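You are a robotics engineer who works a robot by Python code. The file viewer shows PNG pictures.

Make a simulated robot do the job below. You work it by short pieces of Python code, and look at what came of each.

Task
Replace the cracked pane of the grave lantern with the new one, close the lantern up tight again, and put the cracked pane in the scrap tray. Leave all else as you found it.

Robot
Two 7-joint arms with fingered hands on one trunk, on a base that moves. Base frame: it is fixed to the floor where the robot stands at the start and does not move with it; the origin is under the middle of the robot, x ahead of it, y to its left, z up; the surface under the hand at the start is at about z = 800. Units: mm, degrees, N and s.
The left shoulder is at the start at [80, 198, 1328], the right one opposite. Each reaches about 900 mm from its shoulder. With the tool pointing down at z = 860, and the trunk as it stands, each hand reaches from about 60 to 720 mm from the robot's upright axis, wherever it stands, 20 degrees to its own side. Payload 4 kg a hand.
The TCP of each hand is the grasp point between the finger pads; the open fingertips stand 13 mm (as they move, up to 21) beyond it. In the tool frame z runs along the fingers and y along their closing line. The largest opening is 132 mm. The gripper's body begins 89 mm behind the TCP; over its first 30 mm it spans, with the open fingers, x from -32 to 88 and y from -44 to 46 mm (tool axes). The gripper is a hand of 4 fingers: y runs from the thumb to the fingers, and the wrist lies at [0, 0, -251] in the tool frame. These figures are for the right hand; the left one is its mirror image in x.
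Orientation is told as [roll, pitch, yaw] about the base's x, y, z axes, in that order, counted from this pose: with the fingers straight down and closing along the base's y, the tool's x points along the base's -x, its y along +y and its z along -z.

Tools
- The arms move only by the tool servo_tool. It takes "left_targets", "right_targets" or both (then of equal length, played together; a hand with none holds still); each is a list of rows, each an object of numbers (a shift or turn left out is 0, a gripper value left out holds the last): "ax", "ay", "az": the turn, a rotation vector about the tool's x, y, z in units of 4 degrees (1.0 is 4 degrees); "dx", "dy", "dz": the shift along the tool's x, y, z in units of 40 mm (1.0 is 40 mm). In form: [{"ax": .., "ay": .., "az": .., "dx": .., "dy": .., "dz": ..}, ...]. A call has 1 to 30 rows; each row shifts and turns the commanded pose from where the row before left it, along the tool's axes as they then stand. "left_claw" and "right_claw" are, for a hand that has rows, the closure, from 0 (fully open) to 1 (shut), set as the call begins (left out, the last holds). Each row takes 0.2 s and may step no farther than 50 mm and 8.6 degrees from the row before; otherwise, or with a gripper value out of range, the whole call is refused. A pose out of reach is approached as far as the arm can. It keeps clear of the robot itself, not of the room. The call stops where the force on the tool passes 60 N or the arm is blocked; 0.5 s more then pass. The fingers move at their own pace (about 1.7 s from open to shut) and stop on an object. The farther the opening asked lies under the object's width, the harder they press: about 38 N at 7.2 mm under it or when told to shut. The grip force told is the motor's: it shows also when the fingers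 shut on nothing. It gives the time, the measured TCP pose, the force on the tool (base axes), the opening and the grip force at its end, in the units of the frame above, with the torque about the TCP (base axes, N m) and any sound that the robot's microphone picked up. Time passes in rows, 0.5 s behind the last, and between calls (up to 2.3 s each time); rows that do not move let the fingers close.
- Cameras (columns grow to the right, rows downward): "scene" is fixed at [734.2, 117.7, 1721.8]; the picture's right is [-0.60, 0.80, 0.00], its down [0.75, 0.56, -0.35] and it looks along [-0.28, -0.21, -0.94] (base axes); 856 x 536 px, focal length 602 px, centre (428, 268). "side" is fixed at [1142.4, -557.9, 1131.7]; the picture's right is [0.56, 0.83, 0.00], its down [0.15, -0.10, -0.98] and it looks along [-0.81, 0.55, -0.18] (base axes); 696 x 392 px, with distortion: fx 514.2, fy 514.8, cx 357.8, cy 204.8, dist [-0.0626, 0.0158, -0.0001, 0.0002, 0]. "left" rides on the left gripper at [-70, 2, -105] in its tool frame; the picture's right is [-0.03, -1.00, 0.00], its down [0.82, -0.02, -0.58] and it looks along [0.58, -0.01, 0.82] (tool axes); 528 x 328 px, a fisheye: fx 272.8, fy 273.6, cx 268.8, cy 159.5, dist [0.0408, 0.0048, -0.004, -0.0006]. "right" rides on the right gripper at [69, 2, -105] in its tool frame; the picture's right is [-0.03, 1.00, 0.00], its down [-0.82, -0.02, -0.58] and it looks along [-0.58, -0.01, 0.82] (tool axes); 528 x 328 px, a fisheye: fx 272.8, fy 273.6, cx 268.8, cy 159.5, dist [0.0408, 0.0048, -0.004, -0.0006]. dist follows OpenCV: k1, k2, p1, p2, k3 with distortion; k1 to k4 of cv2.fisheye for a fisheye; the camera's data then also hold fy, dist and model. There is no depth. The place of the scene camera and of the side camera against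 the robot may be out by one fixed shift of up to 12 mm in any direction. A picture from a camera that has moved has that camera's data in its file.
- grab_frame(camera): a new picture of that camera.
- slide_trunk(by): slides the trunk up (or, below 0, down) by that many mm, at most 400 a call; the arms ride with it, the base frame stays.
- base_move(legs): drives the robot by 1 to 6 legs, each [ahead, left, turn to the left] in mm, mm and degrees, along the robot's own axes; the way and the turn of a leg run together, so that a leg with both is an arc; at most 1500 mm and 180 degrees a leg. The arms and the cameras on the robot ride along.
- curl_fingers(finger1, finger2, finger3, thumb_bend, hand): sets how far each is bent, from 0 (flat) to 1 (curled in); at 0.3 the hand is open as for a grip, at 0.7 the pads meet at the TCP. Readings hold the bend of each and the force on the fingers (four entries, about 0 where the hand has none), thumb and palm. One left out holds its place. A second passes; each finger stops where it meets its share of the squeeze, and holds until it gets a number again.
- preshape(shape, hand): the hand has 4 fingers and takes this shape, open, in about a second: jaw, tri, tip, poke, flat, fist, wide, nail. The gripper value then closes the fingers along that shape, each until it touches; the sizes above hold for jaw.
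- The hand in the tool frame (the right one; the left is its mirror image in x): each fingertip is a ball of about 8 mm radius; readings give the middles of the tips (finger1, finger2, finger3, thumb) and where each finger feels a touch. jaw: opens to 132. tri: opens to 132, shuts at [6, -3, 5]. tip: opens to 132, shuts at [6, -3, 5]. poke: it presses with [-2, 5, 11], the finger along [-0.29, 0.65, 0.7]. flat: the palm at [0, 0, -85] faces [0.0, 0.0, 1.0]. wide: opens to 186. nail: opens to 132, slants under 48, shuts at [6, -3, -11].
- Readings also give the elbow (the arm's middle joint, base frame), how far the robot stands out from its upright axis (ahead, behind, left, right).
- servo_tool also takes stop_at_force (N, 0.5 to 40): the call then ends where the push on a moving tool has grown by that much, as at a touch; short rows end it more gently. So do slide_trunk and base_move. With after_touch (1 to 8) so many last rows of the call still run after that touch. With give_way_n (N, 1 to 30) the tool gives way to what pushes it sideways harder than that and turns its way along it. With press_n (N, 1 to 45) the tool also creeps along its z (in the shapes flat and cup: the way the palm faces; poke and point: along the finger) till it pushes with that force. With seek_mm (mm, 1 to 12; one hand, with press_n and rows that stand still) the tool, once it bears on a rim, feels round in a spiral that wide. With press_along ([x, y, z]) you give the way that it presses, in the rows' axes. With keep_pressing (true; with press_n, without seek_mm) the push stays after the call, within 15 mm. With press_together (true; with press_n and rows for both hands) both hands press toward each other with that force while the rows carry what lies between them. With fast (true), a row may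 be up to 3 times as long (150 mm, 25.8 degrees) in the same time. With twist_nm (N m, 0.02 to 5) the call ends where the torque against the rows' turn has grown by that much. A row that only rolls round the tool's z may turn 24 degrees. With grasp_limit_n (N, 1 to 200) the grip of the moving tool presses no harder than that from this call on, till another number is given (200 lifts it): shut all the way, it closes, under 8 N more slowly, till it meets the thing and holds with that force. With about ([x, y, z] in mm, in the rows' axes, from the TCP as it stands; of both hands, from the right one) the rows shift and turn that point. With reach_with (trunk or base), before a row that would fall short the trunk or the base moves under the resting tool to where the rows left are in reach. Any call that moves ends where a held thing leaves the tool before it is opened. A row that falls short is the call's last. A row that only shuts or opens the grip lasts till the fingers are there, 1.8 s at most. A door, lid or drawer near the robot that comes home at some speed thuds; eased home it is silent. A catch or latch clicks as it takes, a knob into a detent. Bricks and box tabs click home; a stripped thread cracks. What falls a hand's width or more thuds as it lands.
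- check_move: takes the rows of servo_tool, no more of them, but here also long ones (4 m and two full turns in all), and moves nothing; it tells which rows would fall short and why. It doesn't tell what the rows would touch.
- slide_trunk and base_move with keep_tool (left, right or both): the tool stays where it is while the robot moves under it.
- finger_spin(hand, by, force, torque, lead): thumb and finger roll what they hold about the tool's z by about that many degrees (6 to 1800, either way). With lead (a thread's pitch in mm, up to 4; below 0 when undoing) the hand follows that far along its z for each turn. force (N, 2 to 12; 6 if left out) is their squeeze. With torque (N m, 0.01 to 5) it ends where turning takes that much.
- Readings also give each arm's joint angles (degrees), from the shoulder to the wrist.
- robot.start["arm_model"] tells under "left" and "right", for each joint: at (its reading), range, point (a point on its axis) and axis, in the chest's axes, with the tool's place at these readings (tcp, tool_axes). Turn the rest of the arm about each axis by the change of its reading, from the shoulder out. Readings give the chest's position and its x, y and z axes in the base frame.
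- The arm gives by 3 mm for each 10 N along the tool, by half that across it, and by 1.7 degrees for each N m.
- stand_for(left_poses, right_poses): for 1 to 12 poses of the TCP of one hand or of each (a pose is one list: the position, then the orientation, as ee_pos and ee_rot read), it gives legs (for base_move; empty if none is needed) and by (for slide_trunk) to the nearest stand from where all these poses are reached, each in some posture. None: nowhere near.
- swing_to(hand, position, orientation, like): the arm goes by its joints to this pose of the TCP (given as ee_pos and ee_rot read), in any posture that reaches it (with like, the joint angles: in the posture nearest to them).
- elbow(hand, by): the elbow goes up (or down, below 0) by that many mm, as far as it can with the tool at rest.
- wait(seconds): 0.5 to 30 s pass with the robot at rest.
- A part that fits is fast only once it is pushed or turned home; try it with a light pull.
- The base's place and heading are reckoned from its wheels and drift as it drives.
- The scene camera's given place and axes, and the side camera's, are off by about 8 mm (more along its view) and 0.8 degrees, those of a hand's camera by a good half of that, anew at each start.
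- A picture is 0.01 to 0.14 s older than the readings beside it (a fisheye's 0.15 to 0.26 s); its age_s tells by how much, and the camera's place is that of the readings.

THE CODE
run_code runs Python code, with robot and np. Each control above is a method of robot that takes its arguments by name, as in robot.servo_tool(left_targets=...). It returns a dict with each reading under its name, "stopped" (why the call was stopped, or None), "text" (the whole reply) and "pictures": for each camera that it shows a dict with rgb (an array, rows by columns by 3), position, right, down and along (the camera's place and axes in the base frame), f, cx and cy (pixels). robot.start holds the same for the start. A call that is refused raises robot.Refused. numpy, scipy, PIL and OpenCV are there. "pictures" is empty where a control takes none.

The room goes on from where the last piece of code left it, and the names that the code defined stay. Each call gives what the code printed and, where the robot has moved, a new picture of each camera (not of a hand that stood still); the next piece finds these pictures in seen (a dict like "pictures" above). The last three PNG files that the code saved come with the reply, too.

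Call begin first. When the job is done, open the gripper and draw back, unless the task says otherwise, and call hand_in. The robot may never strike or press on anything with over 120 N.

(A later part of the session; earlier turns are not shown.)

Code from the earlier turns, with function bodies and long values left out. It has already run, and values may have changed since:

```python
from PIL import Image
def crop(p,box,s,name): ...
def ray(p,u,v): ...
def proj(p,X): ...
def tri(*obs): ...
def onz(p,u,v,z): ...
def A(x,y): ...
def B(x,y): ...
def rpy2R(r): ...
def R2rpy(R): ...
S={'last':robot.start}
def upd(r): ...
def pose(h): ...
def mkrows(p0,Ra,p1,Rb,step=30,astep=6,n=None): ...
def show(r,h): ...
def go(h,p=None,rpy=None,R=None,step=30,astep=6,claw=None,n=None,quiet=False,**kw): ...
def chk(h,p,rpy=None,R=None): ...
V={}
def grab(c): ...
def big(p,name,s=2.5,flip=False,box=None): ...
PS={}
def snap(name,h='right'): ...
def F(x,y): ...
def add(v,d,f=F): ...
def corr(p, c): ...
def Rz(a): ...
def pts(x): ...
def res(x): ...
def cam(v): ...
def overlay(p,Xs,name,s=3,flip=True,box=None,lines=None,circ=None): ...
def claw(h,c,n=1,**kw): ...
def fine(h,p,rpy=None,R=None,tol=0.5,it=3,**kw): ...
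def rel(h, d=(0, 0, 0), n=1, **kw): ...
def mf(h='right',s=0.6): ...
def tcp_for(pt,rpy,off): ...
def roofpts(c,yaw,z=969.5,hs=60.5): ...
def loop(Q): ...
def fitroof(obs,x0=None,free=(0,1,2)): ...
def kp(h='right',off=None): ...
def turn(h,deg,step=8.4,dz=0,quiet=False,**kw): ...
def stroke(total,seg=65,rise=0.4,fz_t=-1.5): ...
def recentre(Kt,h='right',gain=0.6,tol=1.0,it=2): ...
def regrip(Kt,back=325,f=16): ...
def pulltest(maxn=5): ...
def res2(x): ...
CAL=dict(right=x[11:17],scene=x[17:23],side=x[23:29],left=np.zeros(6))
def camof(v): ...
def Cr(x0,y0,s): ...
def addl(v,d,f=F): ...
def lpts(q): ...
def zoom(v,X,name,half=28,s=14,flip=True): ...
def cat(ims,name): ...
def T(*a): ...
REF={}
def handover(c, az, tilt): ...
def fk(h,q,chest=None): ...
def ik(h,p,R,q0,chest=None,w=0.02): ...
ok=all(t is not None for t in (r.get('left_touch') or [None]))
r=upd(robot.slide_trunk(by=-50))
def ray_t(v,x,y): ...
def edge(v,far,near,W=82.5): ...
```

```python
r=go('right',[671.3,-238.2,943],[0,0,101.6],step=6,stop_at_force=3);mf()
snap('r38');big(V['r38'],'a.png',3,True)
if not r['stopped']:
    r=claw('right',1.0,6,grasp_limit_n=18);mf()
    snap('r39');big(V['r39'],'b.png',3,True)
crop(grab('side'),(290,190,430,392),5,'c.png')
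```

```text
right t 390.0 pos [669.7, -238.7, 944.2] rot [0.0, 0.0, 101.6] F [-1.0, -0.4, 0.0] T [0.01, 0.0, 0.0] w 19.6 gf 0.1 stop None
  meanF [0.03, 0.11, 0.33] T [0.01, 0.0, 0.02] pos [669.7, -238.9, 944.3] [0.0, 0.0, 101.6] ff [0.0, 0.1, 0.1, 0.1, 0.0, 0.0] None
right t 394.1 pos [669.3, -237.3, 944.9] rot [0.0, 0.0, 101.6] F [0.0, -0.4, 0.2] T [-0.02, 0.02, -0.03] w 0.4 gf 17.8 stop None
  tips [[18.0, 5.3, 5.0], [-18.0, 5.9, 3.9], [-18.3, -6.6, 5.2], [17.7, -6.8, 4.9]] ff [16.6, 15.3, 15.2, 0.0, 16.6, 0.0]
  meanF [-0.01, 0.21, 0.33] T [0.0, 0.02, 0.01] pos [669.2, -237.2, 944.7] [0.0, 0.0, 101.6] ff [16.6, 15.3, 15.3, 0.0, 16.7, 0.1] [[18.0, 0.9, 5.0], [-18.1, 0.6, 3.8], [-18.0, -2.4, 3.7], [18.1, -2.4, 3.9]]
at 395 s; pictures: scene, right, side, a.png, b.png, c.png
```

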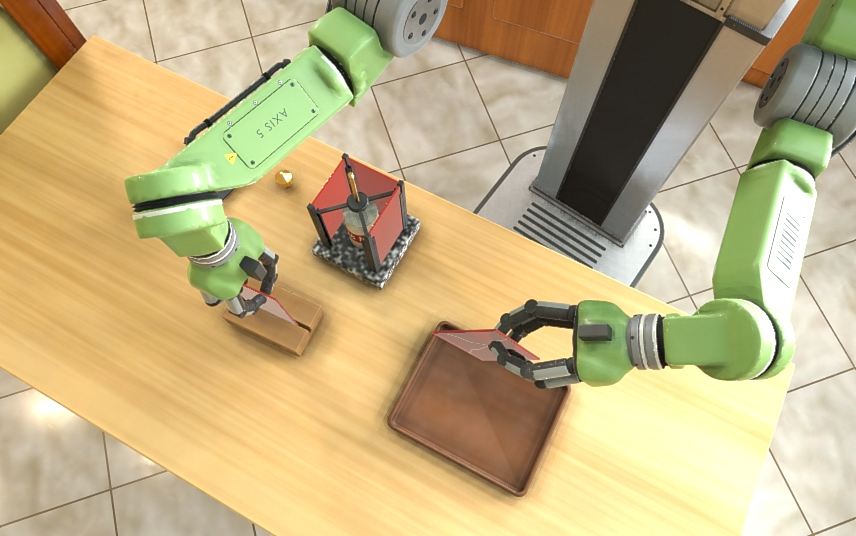

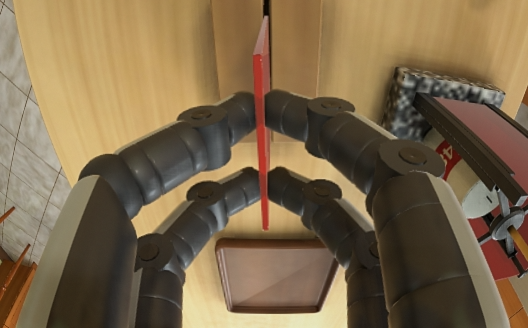

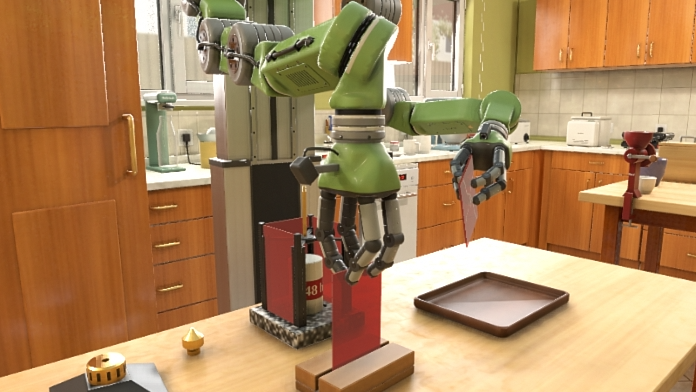

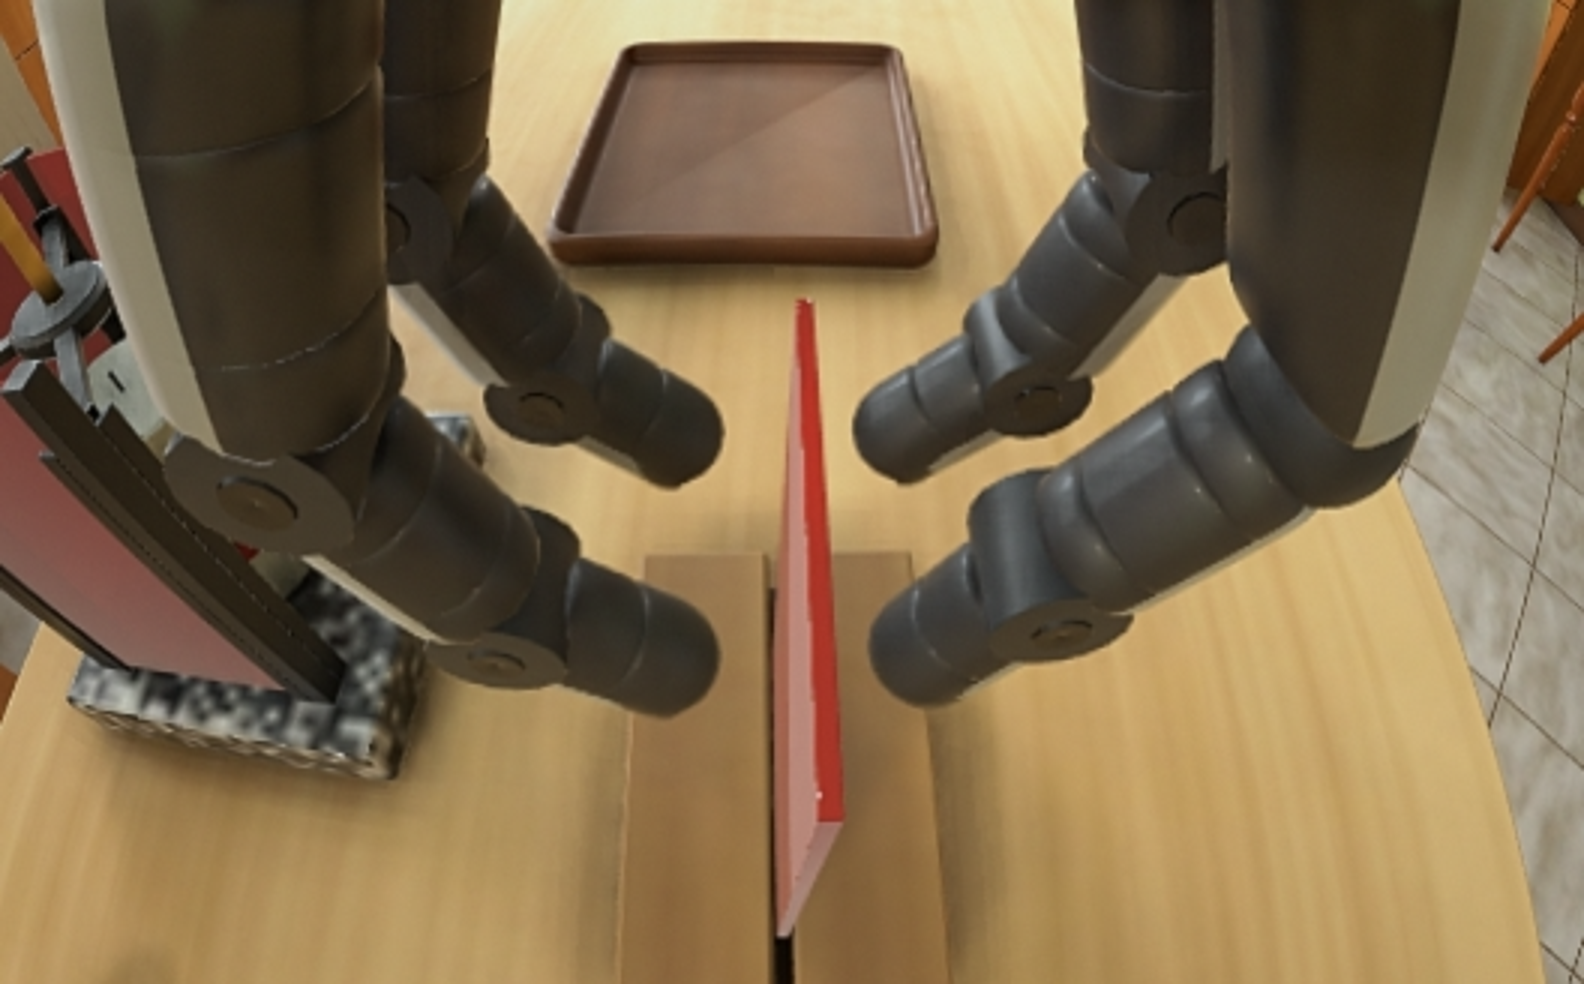

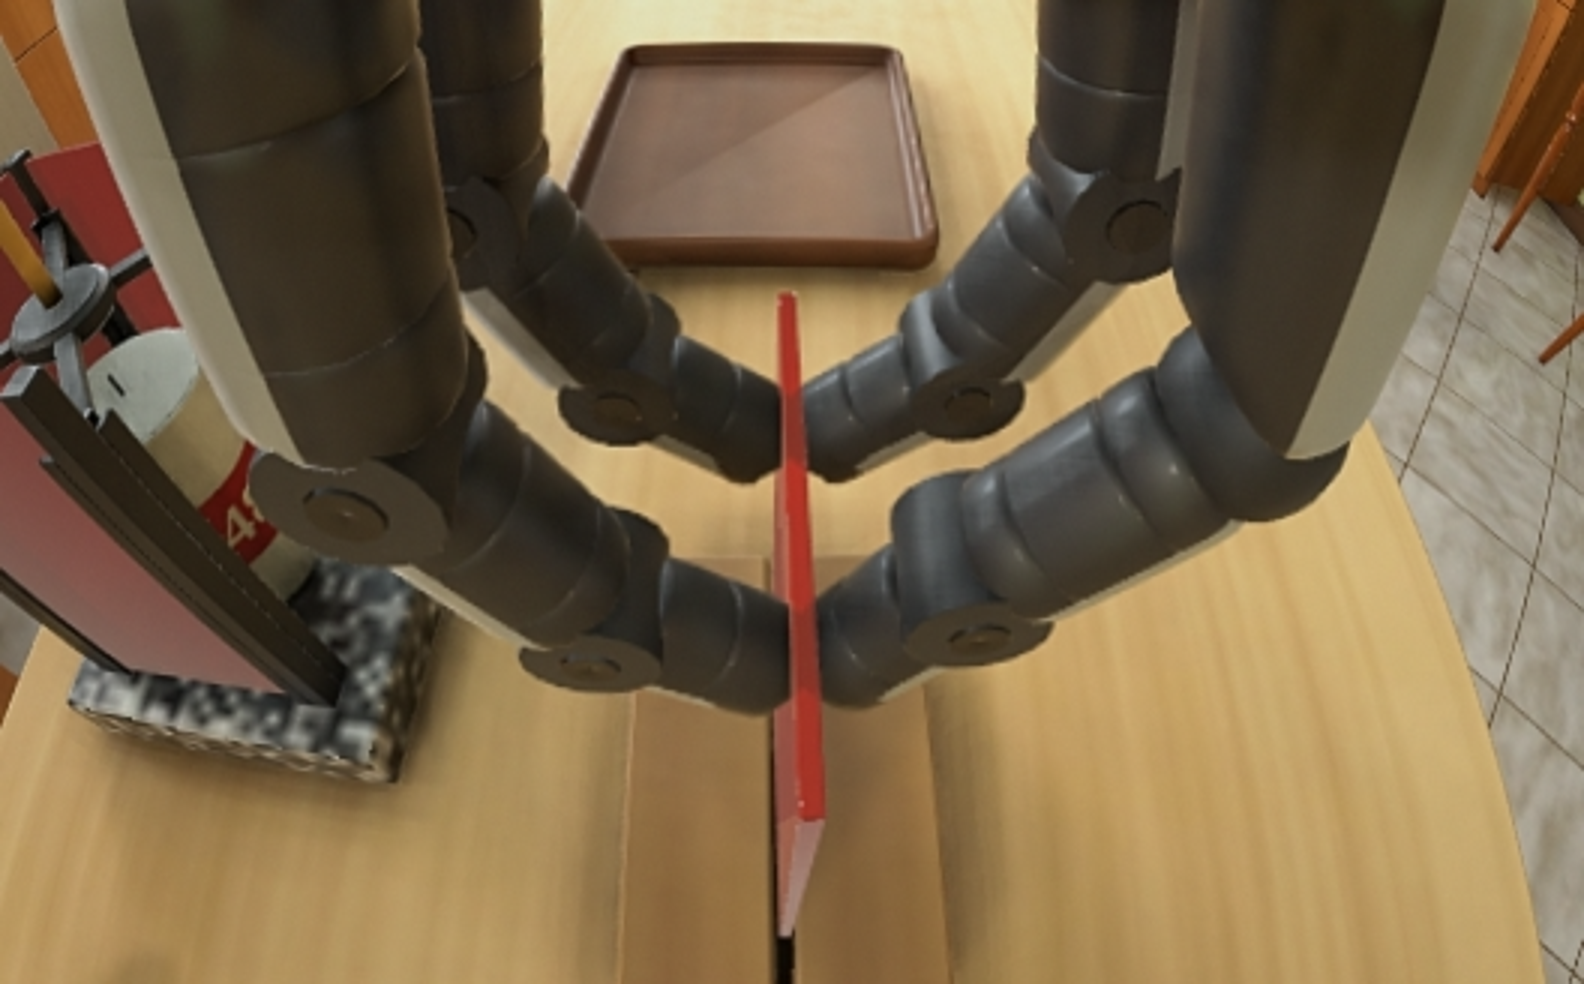

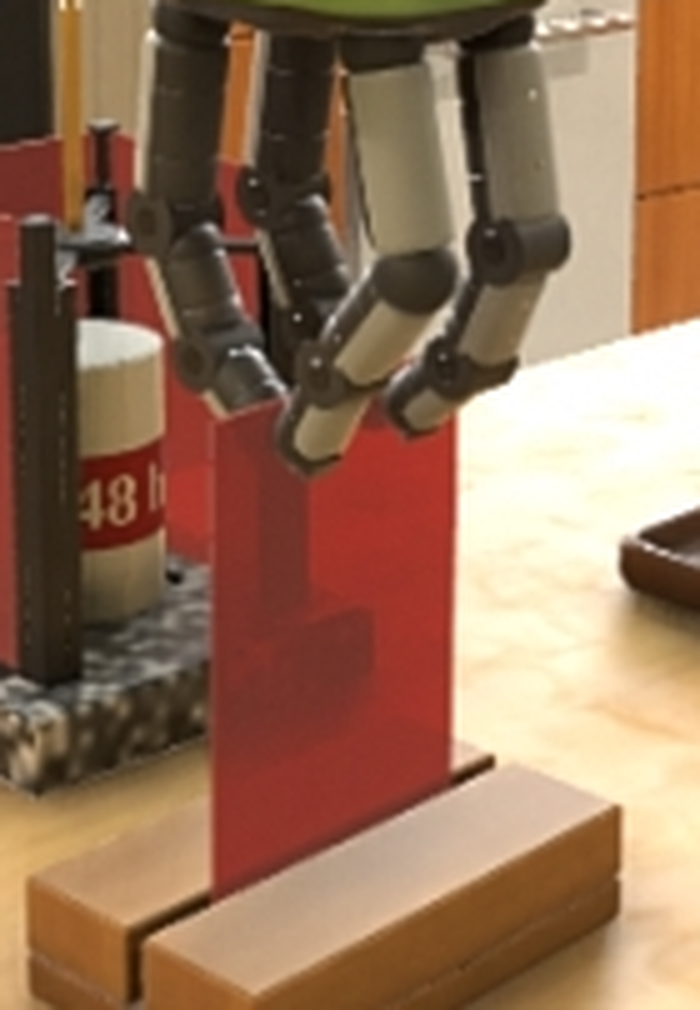

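```python
rel('right',(-2.5,-0.5,0),n=2);mf()
for i in range(2):
    r=rel('right',(0,0,18),n=5,stop_at_force=4);mf()
    if r['stopped']:break
snap('r40');big(V['r40'],'a.png',3,True)
crop(grab('side'),(290,190,430,392),5,'c.png')
```

```text
right t 395.8 pos [667.1, -238.6, 943.9] rot [0.0, 0.0, 101.6] F [-0.2, 0.6, 0.3] T [0.01, -0.05, 0.0] w 0.4 gf 18.0 stop None
  meanF [0.59, 0.16, -0.08] T [0.02, -0.01, -0.03] pos [667.5, -238.6, 944.4] [0.0, 0.0, 101.6] ff [16.6, 15.3, 15.4, 0.0, 16.7, 0.0] [[18.4, 1.0, 4.4], [-17.7, 1.2, 3.7], [-17.7, -2.0, 4.2], [17.8, -1.8, 4.6]]
right t 397.8 pos [668.4, -239.5, 962.2] rot [0.0, 0.0, 101.6] F [1.1, -0.9, -0.8] T [0.0, 0.0, -0.02] w 0.4 gf 18.0 stop None
  meanF [-0.19, 0.12, -0.89] T [-0.02, 0.01, -0.02] pos [668.5, -239.5, 962.2] [0.0, 0.0, 101.6] ff [16.6, 15.0, 15.2, 0.0, 16.7, 0.0] [[17.6, 1.0, 5.1], [-18.2, 1.3, 4.3], [-17.8, -1.9, 4.9], [17.6, -1.8, 5.4]]
right t 399.9 pos [667.7, -239.1, 982.2] rot [0.0, 0.0, 101.6] F [1.2, 0.6, -0.9] T [0.01, 0.0, 0.02] w 0.4 gf 18.4 stop None
  meanF [-0.04, 0.04, -0.76] T [-0.01, -0.01, 0.0] pos [667.8, -239.2, 982.2] [0.0, 0.0, 101.6] ff [16.7, 15.1, 15.2, 0.0, 16.7, 0.0] [[18.0, 1.3, 4.7], [-17.9, 1.5, 3.3], [-17.9, -1.7, 4.5], [17.8, -2.8, 5.1]]
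at 401 s; pictures: scene, right, side, a.png, c.png
```

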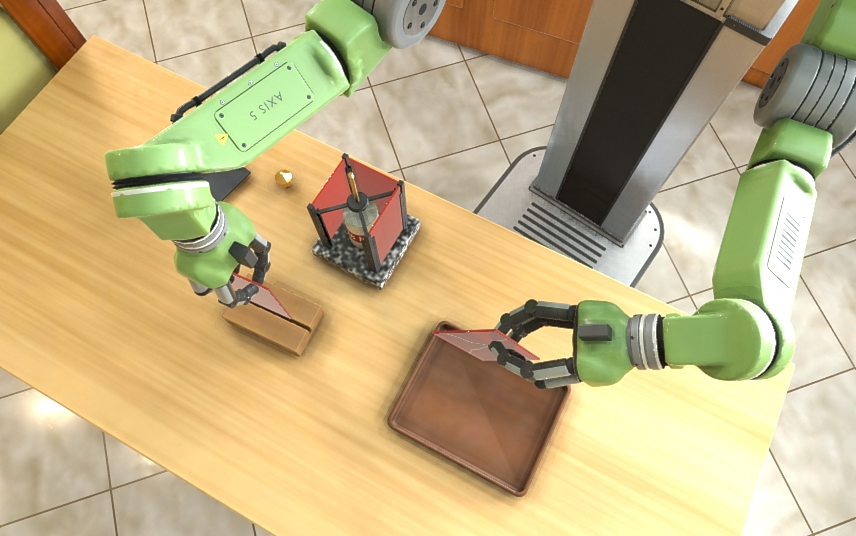

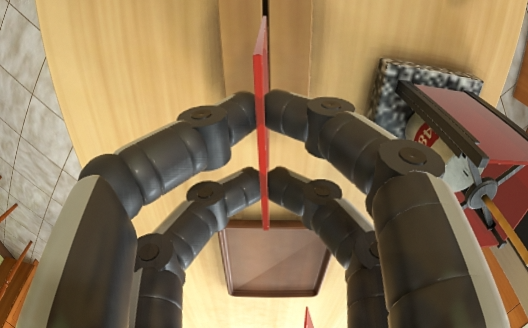

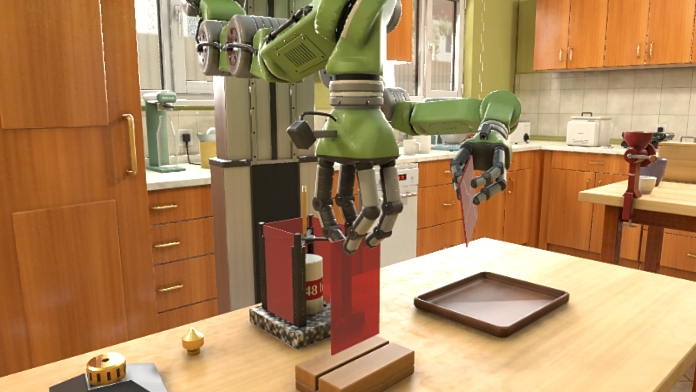

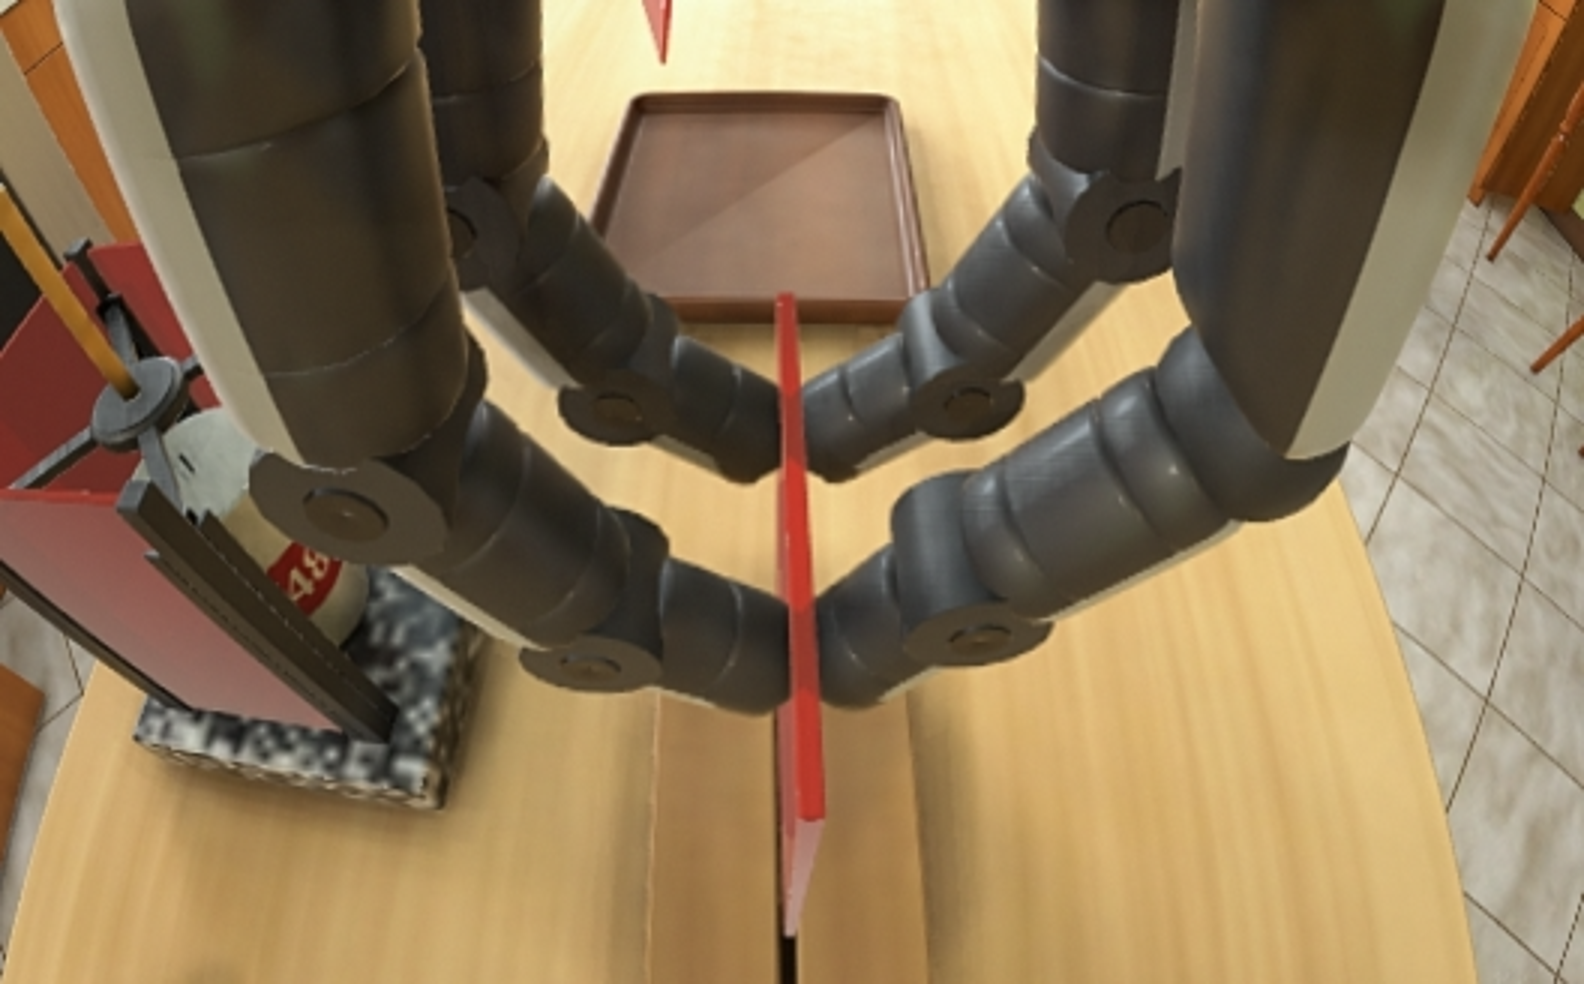

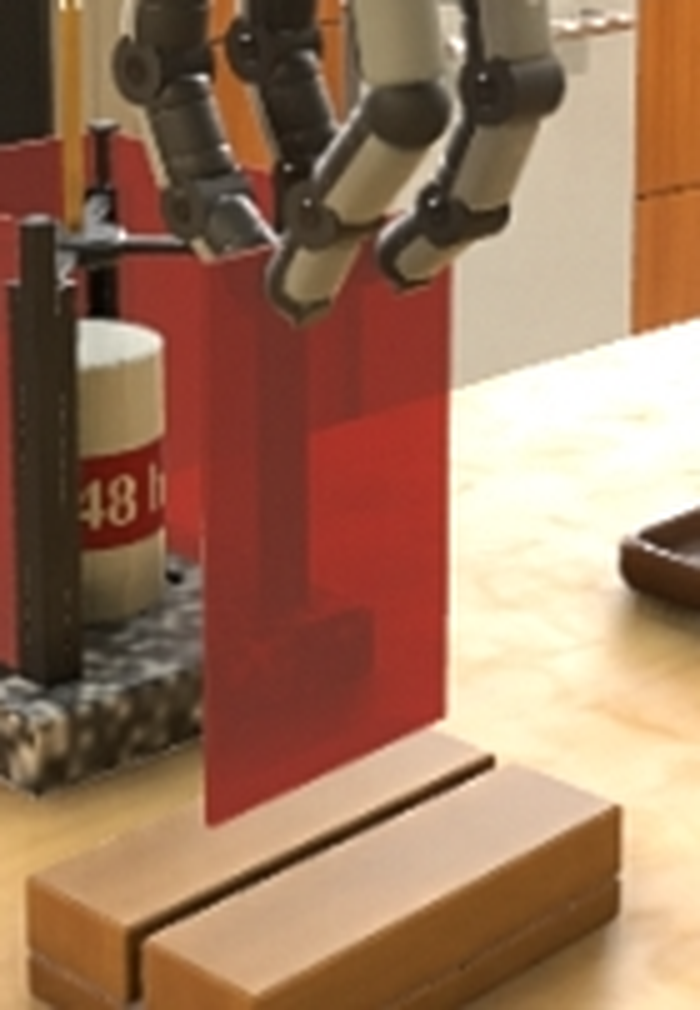

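```python
r=upd(robot.slide_trunk(by=50))
go('right',[620,-225,1115],[0,0,100],step=15)
go('right',[540,-203,1115],[0,0,98.2],step=12)
go('right',[526,-202,1108],[0,0,98.2],step=6)
snap('r41');show(None,'right')
def insview(v,ref,name='a.png'):
    a=Image.fromarray(V[v]['rgb']).crop((224,0,304,100)).resize((720,900),Image.BICUBIC).rotate(180)
    b=Image.fromarray(REF[ref][0]['rgb']).crop((224,0,304,100)).resize((720,900),Image.BICUBIC).rotate(180)
    g=lambda im:Image.fromarray((255*(np.array(im)/255.)**0.65).astype(np.uint8))
    cat([g(a),g(b)],name)
def sideview(ref,name='b.png'):
    s_=grab('side');box=(285,110,365,260)
    cat([Image.fromarray(p['rgb']).crop(box).resize((560,1050),Image.BICUBIC) for p in (s_,REF[ref][1])],name);return s_
insview('r41',1105);V['side10']=sideview(1105)
snap('l4','left');big(V['l4'],'c.png',3,True)
```

```text
right t 404.2 pos [620.1, -223.8, 1117.1] rot [0.1, 0.3, 100.2] F [-0.3, -0.6, -1.5] T [-0.02, -0.02, 0.01] w 0.5 gf 18.1 stop None
right t 406.6 pos [538.0, -202.0, 1113.8] rot [-0.2, -0.1, 98.1] F [-0.4, -1.2, -1.7] T [-0.01, 0.0, -0.02] w 0.5 gf 17.7 stop None
right t 407.8 pos [526.3, -201.0, 1107.0] rot [0.3, 0.1, 98.2] F [-0.3, 0.5, -0.2] T [0.0, -0.02, 0.03] w 0.5 gf 17.9 stop None
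right t 408.3 pos [526.1, -200.9, 1107.2] rot [0.3, 0.1, 98.2] F [0.2, -0.2, -1.5] T [0.01, 0.02, -0.01] w 0.5 gf 18.2 stop None
at 409 s; pictures: scene, right, left, side, a.png, b.png, c.png
```

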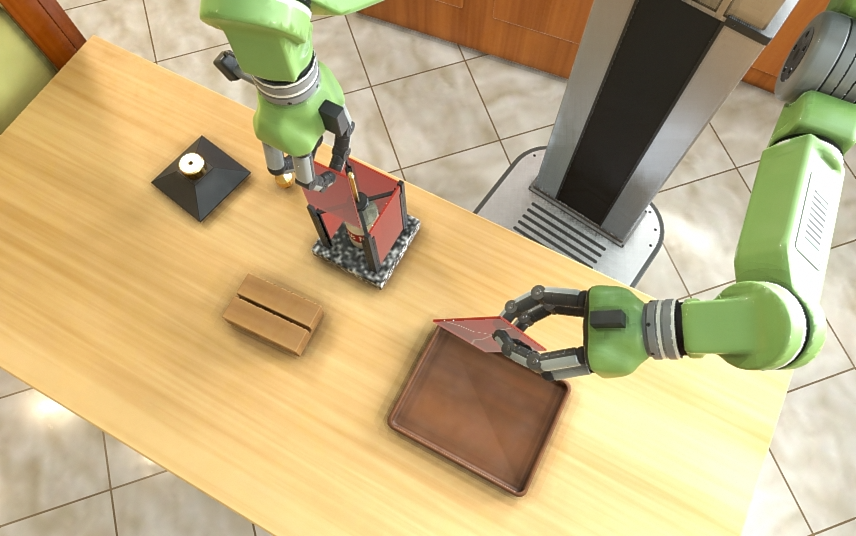

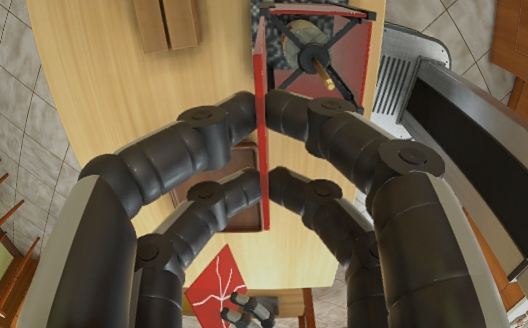

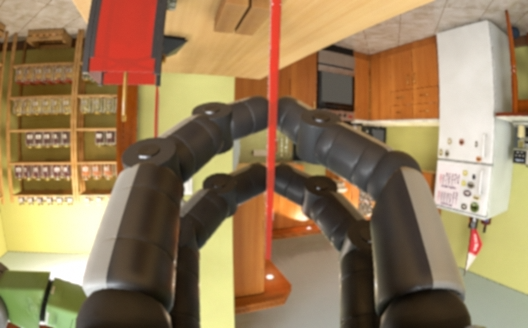

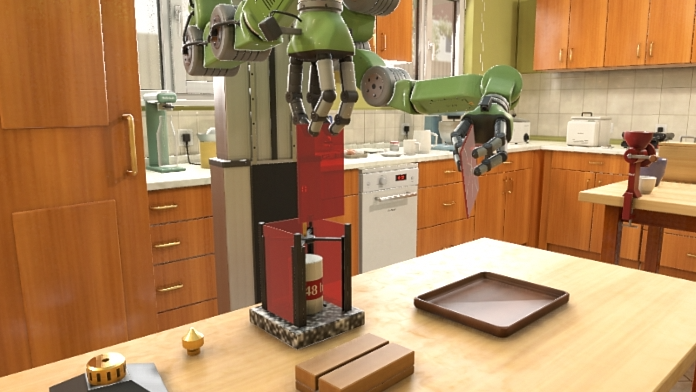

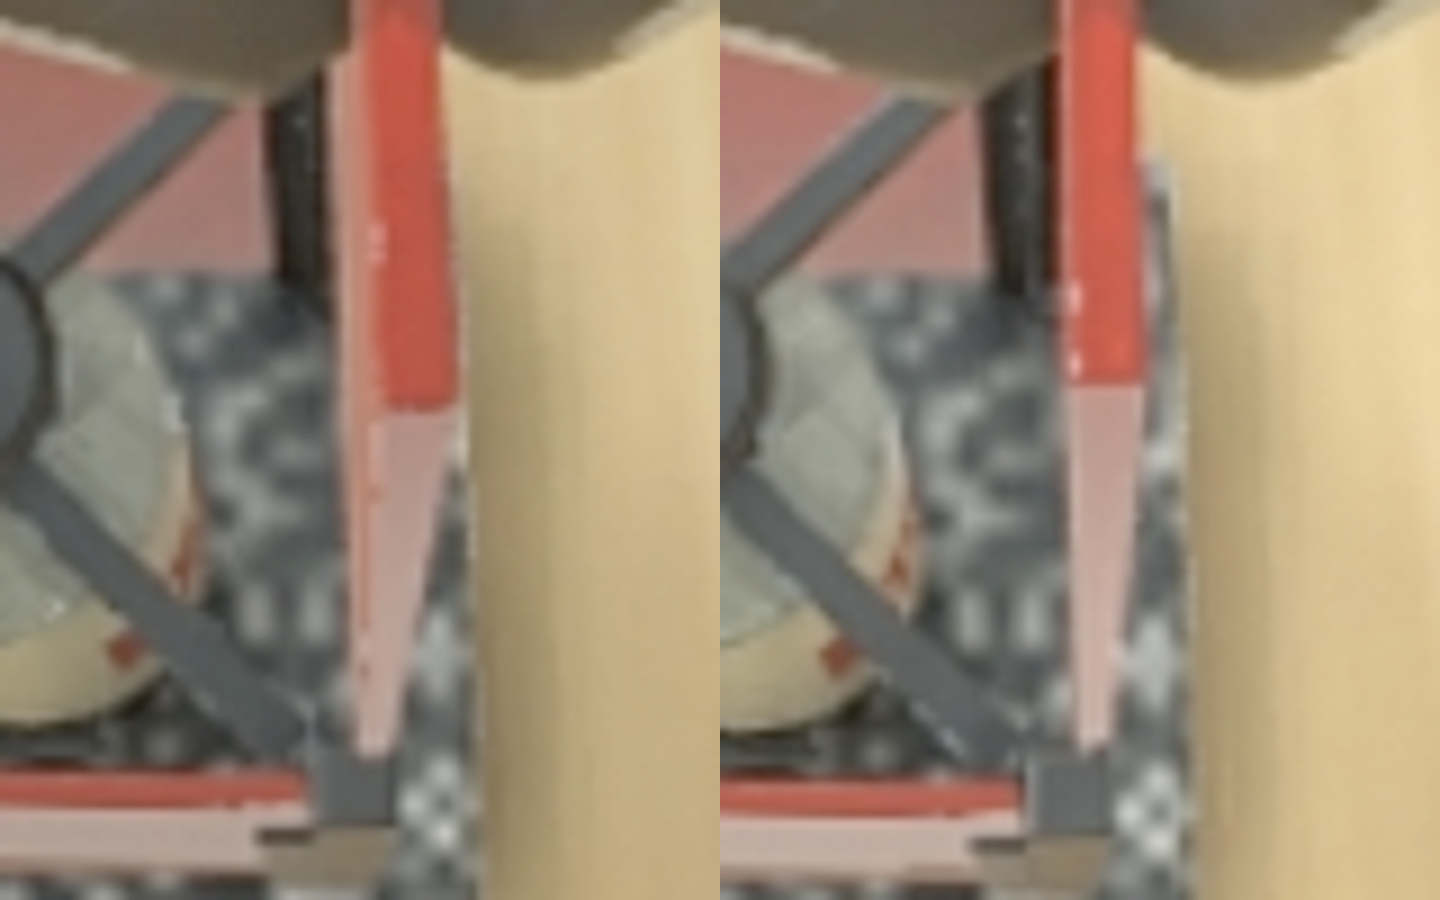

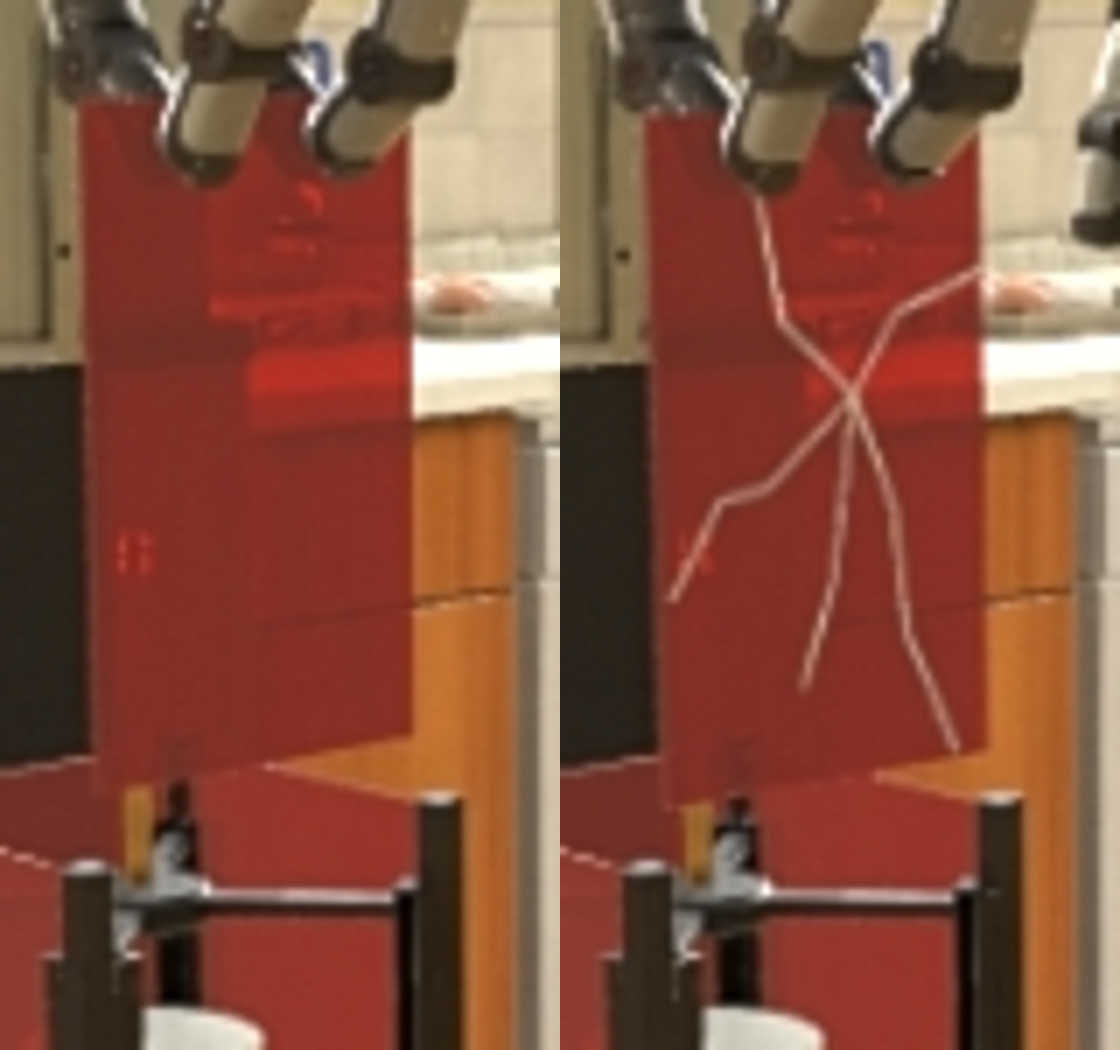

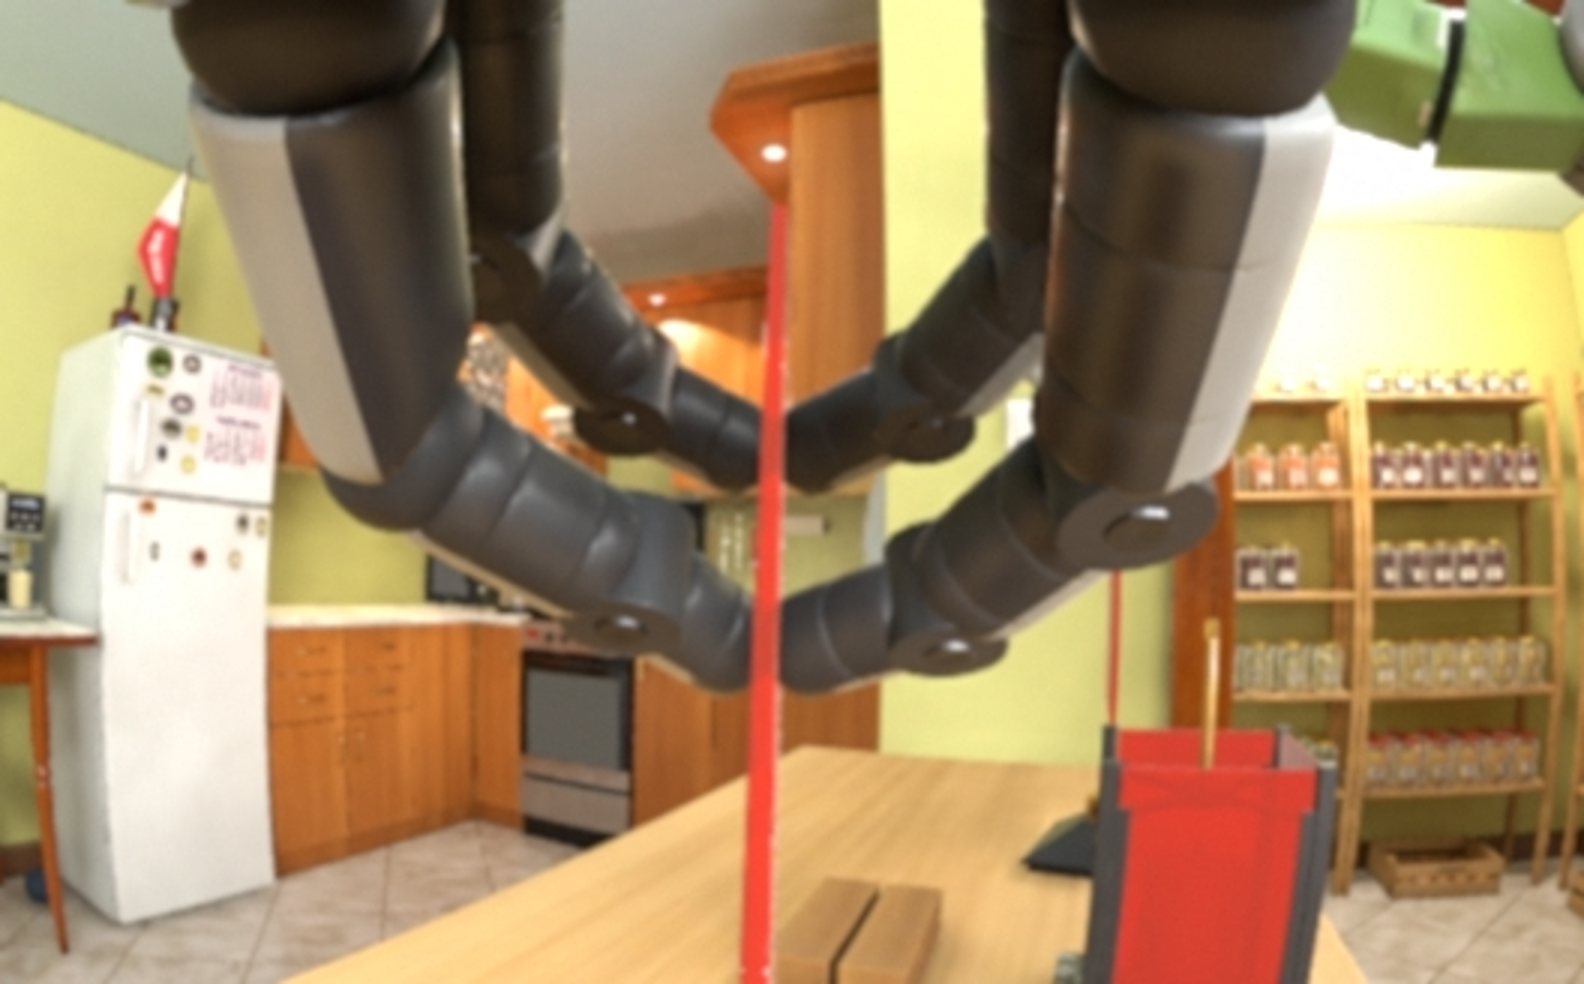

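```python
def redrow(img,v,u0=245,u1=282):
    # sub-pixel middle of the bright red top edge in row v
    a=img[v-1:v+2,u0:u1].astype(float).mean(0);red=(a[:,0]-a[:,1])/(a[:,0]+20)
    m=red.max();w=np.clip((red-0.55*m)/(0.3*m),0,1)
    return u0+(w*np.arange(len(w))).sum()/w.sum(),w.sum()
V['rref']=REF[1105][0];PS['rref']=REF[1105][2];V['rref2']=REF[1071][0];PS['rref2']=REF[1071][2]
def topline(v,z):
    out=[]
    for row in (62,70,80,135,145,155,210,220):
        u,w=redrow(V[v]['rgb'],row);o,d=ray(cam(v),u,row);p,R=PS[v];o=R.T@(o-p);d=R.T@d
        out.append(o+d*(z-o[2])/d[2])
    out=np.array(out);k=np.polyfit(out[:,0],out[:,1],1)
    return np.degrees(np.arctan(k[0])),k[1],np.std(out[:,1]-np.polyval(k,out[:,0]))
for v,z in [('r33',-5.8),('r34',-5.8),('rref2',-5.8),('rref',-5.8),('r40',-7),('r41',-7)]:print(v,topline(v,z))
print(edge('r40',(786,293),(811,821)))
for v,a,b in [('r33',(787,268),(805,850)),('r31',(791,280),(809,850)),('r30',(791,384),(803,888))]:
    a,b=edge(v,a,b,91.66);print(v,a,b,np.degrees(np.arctan2(b[1]-a[1],b[0]-a[0])),PS[v][0]+PS[v][1]@((a+b)/2),R2rpy(PS[v][1]))
def at_t(v,x,y,z):
    o,d=ray_t(v,x,y);return o+d*(z-o[2])/d[2]
print('bottom near new',at_t('r41',(528-304)*3+372/3,(328-100)*3+752/3,131),'old',at_t('rref',(528-304)*3+(1093-720)/3,(328-100)*3+752/3,132))
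print('post',at_t('r41',(528-304)*3+355/3,(328-100)*3+790/3,1107.2-964.6))
```

```text
r33 (np.float64(-2.214945666807306), np.float64(3.8236226630854486), np.float64(0.2879796372809249))
r34 (np.float64(-0.7251364095463484), np.float64(1.5776819302914922), np.float64(1.0904744559686512))
rref2 (np.float64(0.30181017083846073), np.float64(2.166034580971659), np.float64(0.019017081701740723))
rref (np.float64(0.58080614152233), np.float64(2.0290137984519587), np.float64(0.05417981809453689))
r40 (np.float64(-0.5454802487714097), np.float64(0.5636934396264603), np.float64(0.05279093890627479))
r41 (np.float64(-0.8741288309820925), np.float64(0.2968751728954864), np.float64(0.030635301834567495))
(array([-39.13,   0.84,  -5.81]), array([43.37, -0.24, -5.81]))
r33 [-44.59   2.03 -10.21] [ 47.07   2.2  -10.21] 0.10293440154279321 [ 524.04 -202.73  966.82] [ 0.3  0.  98.3]
r31 [-46.27  -0.63  -4.97] [45.39 -0.32 -4.97] 0.1902161987576975 [ 525.23 -201.79  965.66] [ 0.3  0.  98.2]
r30 [-45.63   0.74  17.65] [46.03  1.16 17.65] 0.2609313249425202 [ 524.8  -202.04  967.06] [ 0.3  0.  98.2]
bottom near new [ 44.09  -1.98 131.  ] old [ 41.06  -0.54 132.  ]
post [ 46.57  -0.64 142.6 ]
at 409 s; pictures: none, as the robot has not moved
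```

```python
g=robot.grab_frame(camera='right');print([k for k in g.keys()])
Ts=[]
for v in V:
    if v[0]=='r' and v in PS:
        p,R=PS[v];c=V[v];Ts.append(np.r_[R.T@(c['position']-p),R.T@c['right'],R.T@c['down'],R.T@c['along']])
Ts=np.array(Ts);Tm=np.median(Ts,0);np.set_printoptions(precision=4);print(Tm,Ts.std(0));np.set_printoptions(precision=2)
CT=dict(V['r41']);CT['position']=Tm[:3];CT['right']=Tm[3:6];CT['down']=Tm[6:9];CT['along']=Tm[9:12]
def ray_t(v,x,y): return ray(corr(CT,CAL['right']),*F(x,y))
print('old',edge('r34',(791,296),(799,812)),at_t('',796.3,934.7,132))
print('new',edge('r40',(786,293),(811,821)),at_t('',796,934.7,131))
print('post now',at_t('',672+355/3,684+790/3,142.6),'post ref',at_t('',672+(1068-720)/3,684+795/3,140.5))
for v,a,b in [('r33',(787,268),(805,850)),('r31',(791,280),(809,850)),('r30',(791,384),(803,888))]:
    a,b=edge(v,a,b,91.66);print(v,a,b,np.degrees(np.arctan2(b[1]-a[1],b[0]-a[0])),PS[v][0]+PS[v][1]@((a+b)/2),R2rpy(PS[v][1]))
```

```text
['stopped', 'text', 'taken', 'pictures']
[  69.8709    1.6322 -104.483    -0.0252    0.9997    0.0004   -0.8161   -0.02     -0.5776   -0.5774   -0.015     0.8163] [0.9607 1.0221 0.863  0.0014 0.0001 0.0016 0.0009 0.0012 0.0012 0.0012 0.0017 0.0009]
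old (array([-40.96,  -0.57,  -6.09]), array([41.53,  0.59, -6.09])) [ 42.22  -2.12 132.  ]
new (array([-39.49,   0.3 ,  -8.01]), array([43.01, -0.6 , -8.01])) [ 42.31  -2.02 131.  ]
post now [ 44.77  -0.66 142.6 ] post ref [ 45.39   0.02 140.5 ]
r33 [-45.43   0.    -8.45] [46.23  0.14 -8.45] 0.08373819906773702 [ 525.93 -201.6   965.05] [ 0.3  0.  98.3]
r31 [-46.02  -0.72  -5.36] [45.64 -0.41 -5.36] 0.19396980105473113 [ 525.36 -202.03  966.06] [ 0.3  0.  98.2]
r30 [-45.61  -1.03  20.06] [46.05 -0.5  20.06] 0.3330799119870263 [ 526.48 -201.82  964.63] [ 0.3  0.  98.2]
at 409 s; pictures: none, as the robot has not moved
```

```python
def tm(dx=0,dy=0,dz=0,ax=0,ay=0,az=0,n=1,h='right',**kw):
    row=dict(dx=dx/40/n,dy=dy/40/n,dz=dz/40/n,ax=ax/4/n,ay=ay/4/n,az=az/4/n)
    r=upd(robot.servo_tool(**{h+'_targets':[row]*n},**kw));show(r,h);return r
r=tm(dx=-2,dy=0.6,dz=8,az=0.95,n=4,stop_at_force=2.5)
def look(ref,tag):
    snap('r'+tag);mf()
    a=Image.fromarray(V['r'+tag]['rgb']).crop((240,0,290,40)).resize((750,600),Image.BICUBIC).rotate(180)
    b=Image.fromarray(REF[ref][0]['rgb']).crop((240,0,290,40)).resize((750,600),Image.BICUBIC).rotate(180)
    g=lambda im:Image.fromarray((255*(np.array(im)/255.)**0.65).astype(np.uint8))
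    cat([g(a),g(b)],'a.png')
    s_=grab('side');V['side'+tag]=s_;box=(285,205,365,260)
    cat([g(Image.fromarray(p['rgb']).crop(box).resize((880,605),Image.BICUBIC)) for p in (s_,REF[ref][1])],'b.png')
    l=grab('left');V['l'+tag]=l
    g(Image.fromarray(l['rgb']).crop((135,55,180,125)).resize((585,910),Image.BICUBIC).rotate(180)).save('c.png')
look(1094,'42')
```

```text
right t 410.0 pos [526.2, -202.6, 1098.8] rot [0.1, 0.0, 97.3] F [-0.6, -1.1, -0.7] T [-0.01, -0.01, 0.0] w 0.5 gf 18.0 stop None
  meanF [0.25, -0.45, -0.88] T [-0.01, 0.02, 0.0] pos [526.0, -202.3, 1098.9] [0.0, -0.1, 96.9] ff [17.0, 15.7, 15.8, 0.1, 16.9, 0.0] [[18.5, 1.0, 5.1], [-17.4, 0.9, 4.6], [-17.8, -2.6, 4.4], [18.1, -2.3, 3.5]]
at 411 s; pictures: scene, right, side, a.png, b.png, c.png
```

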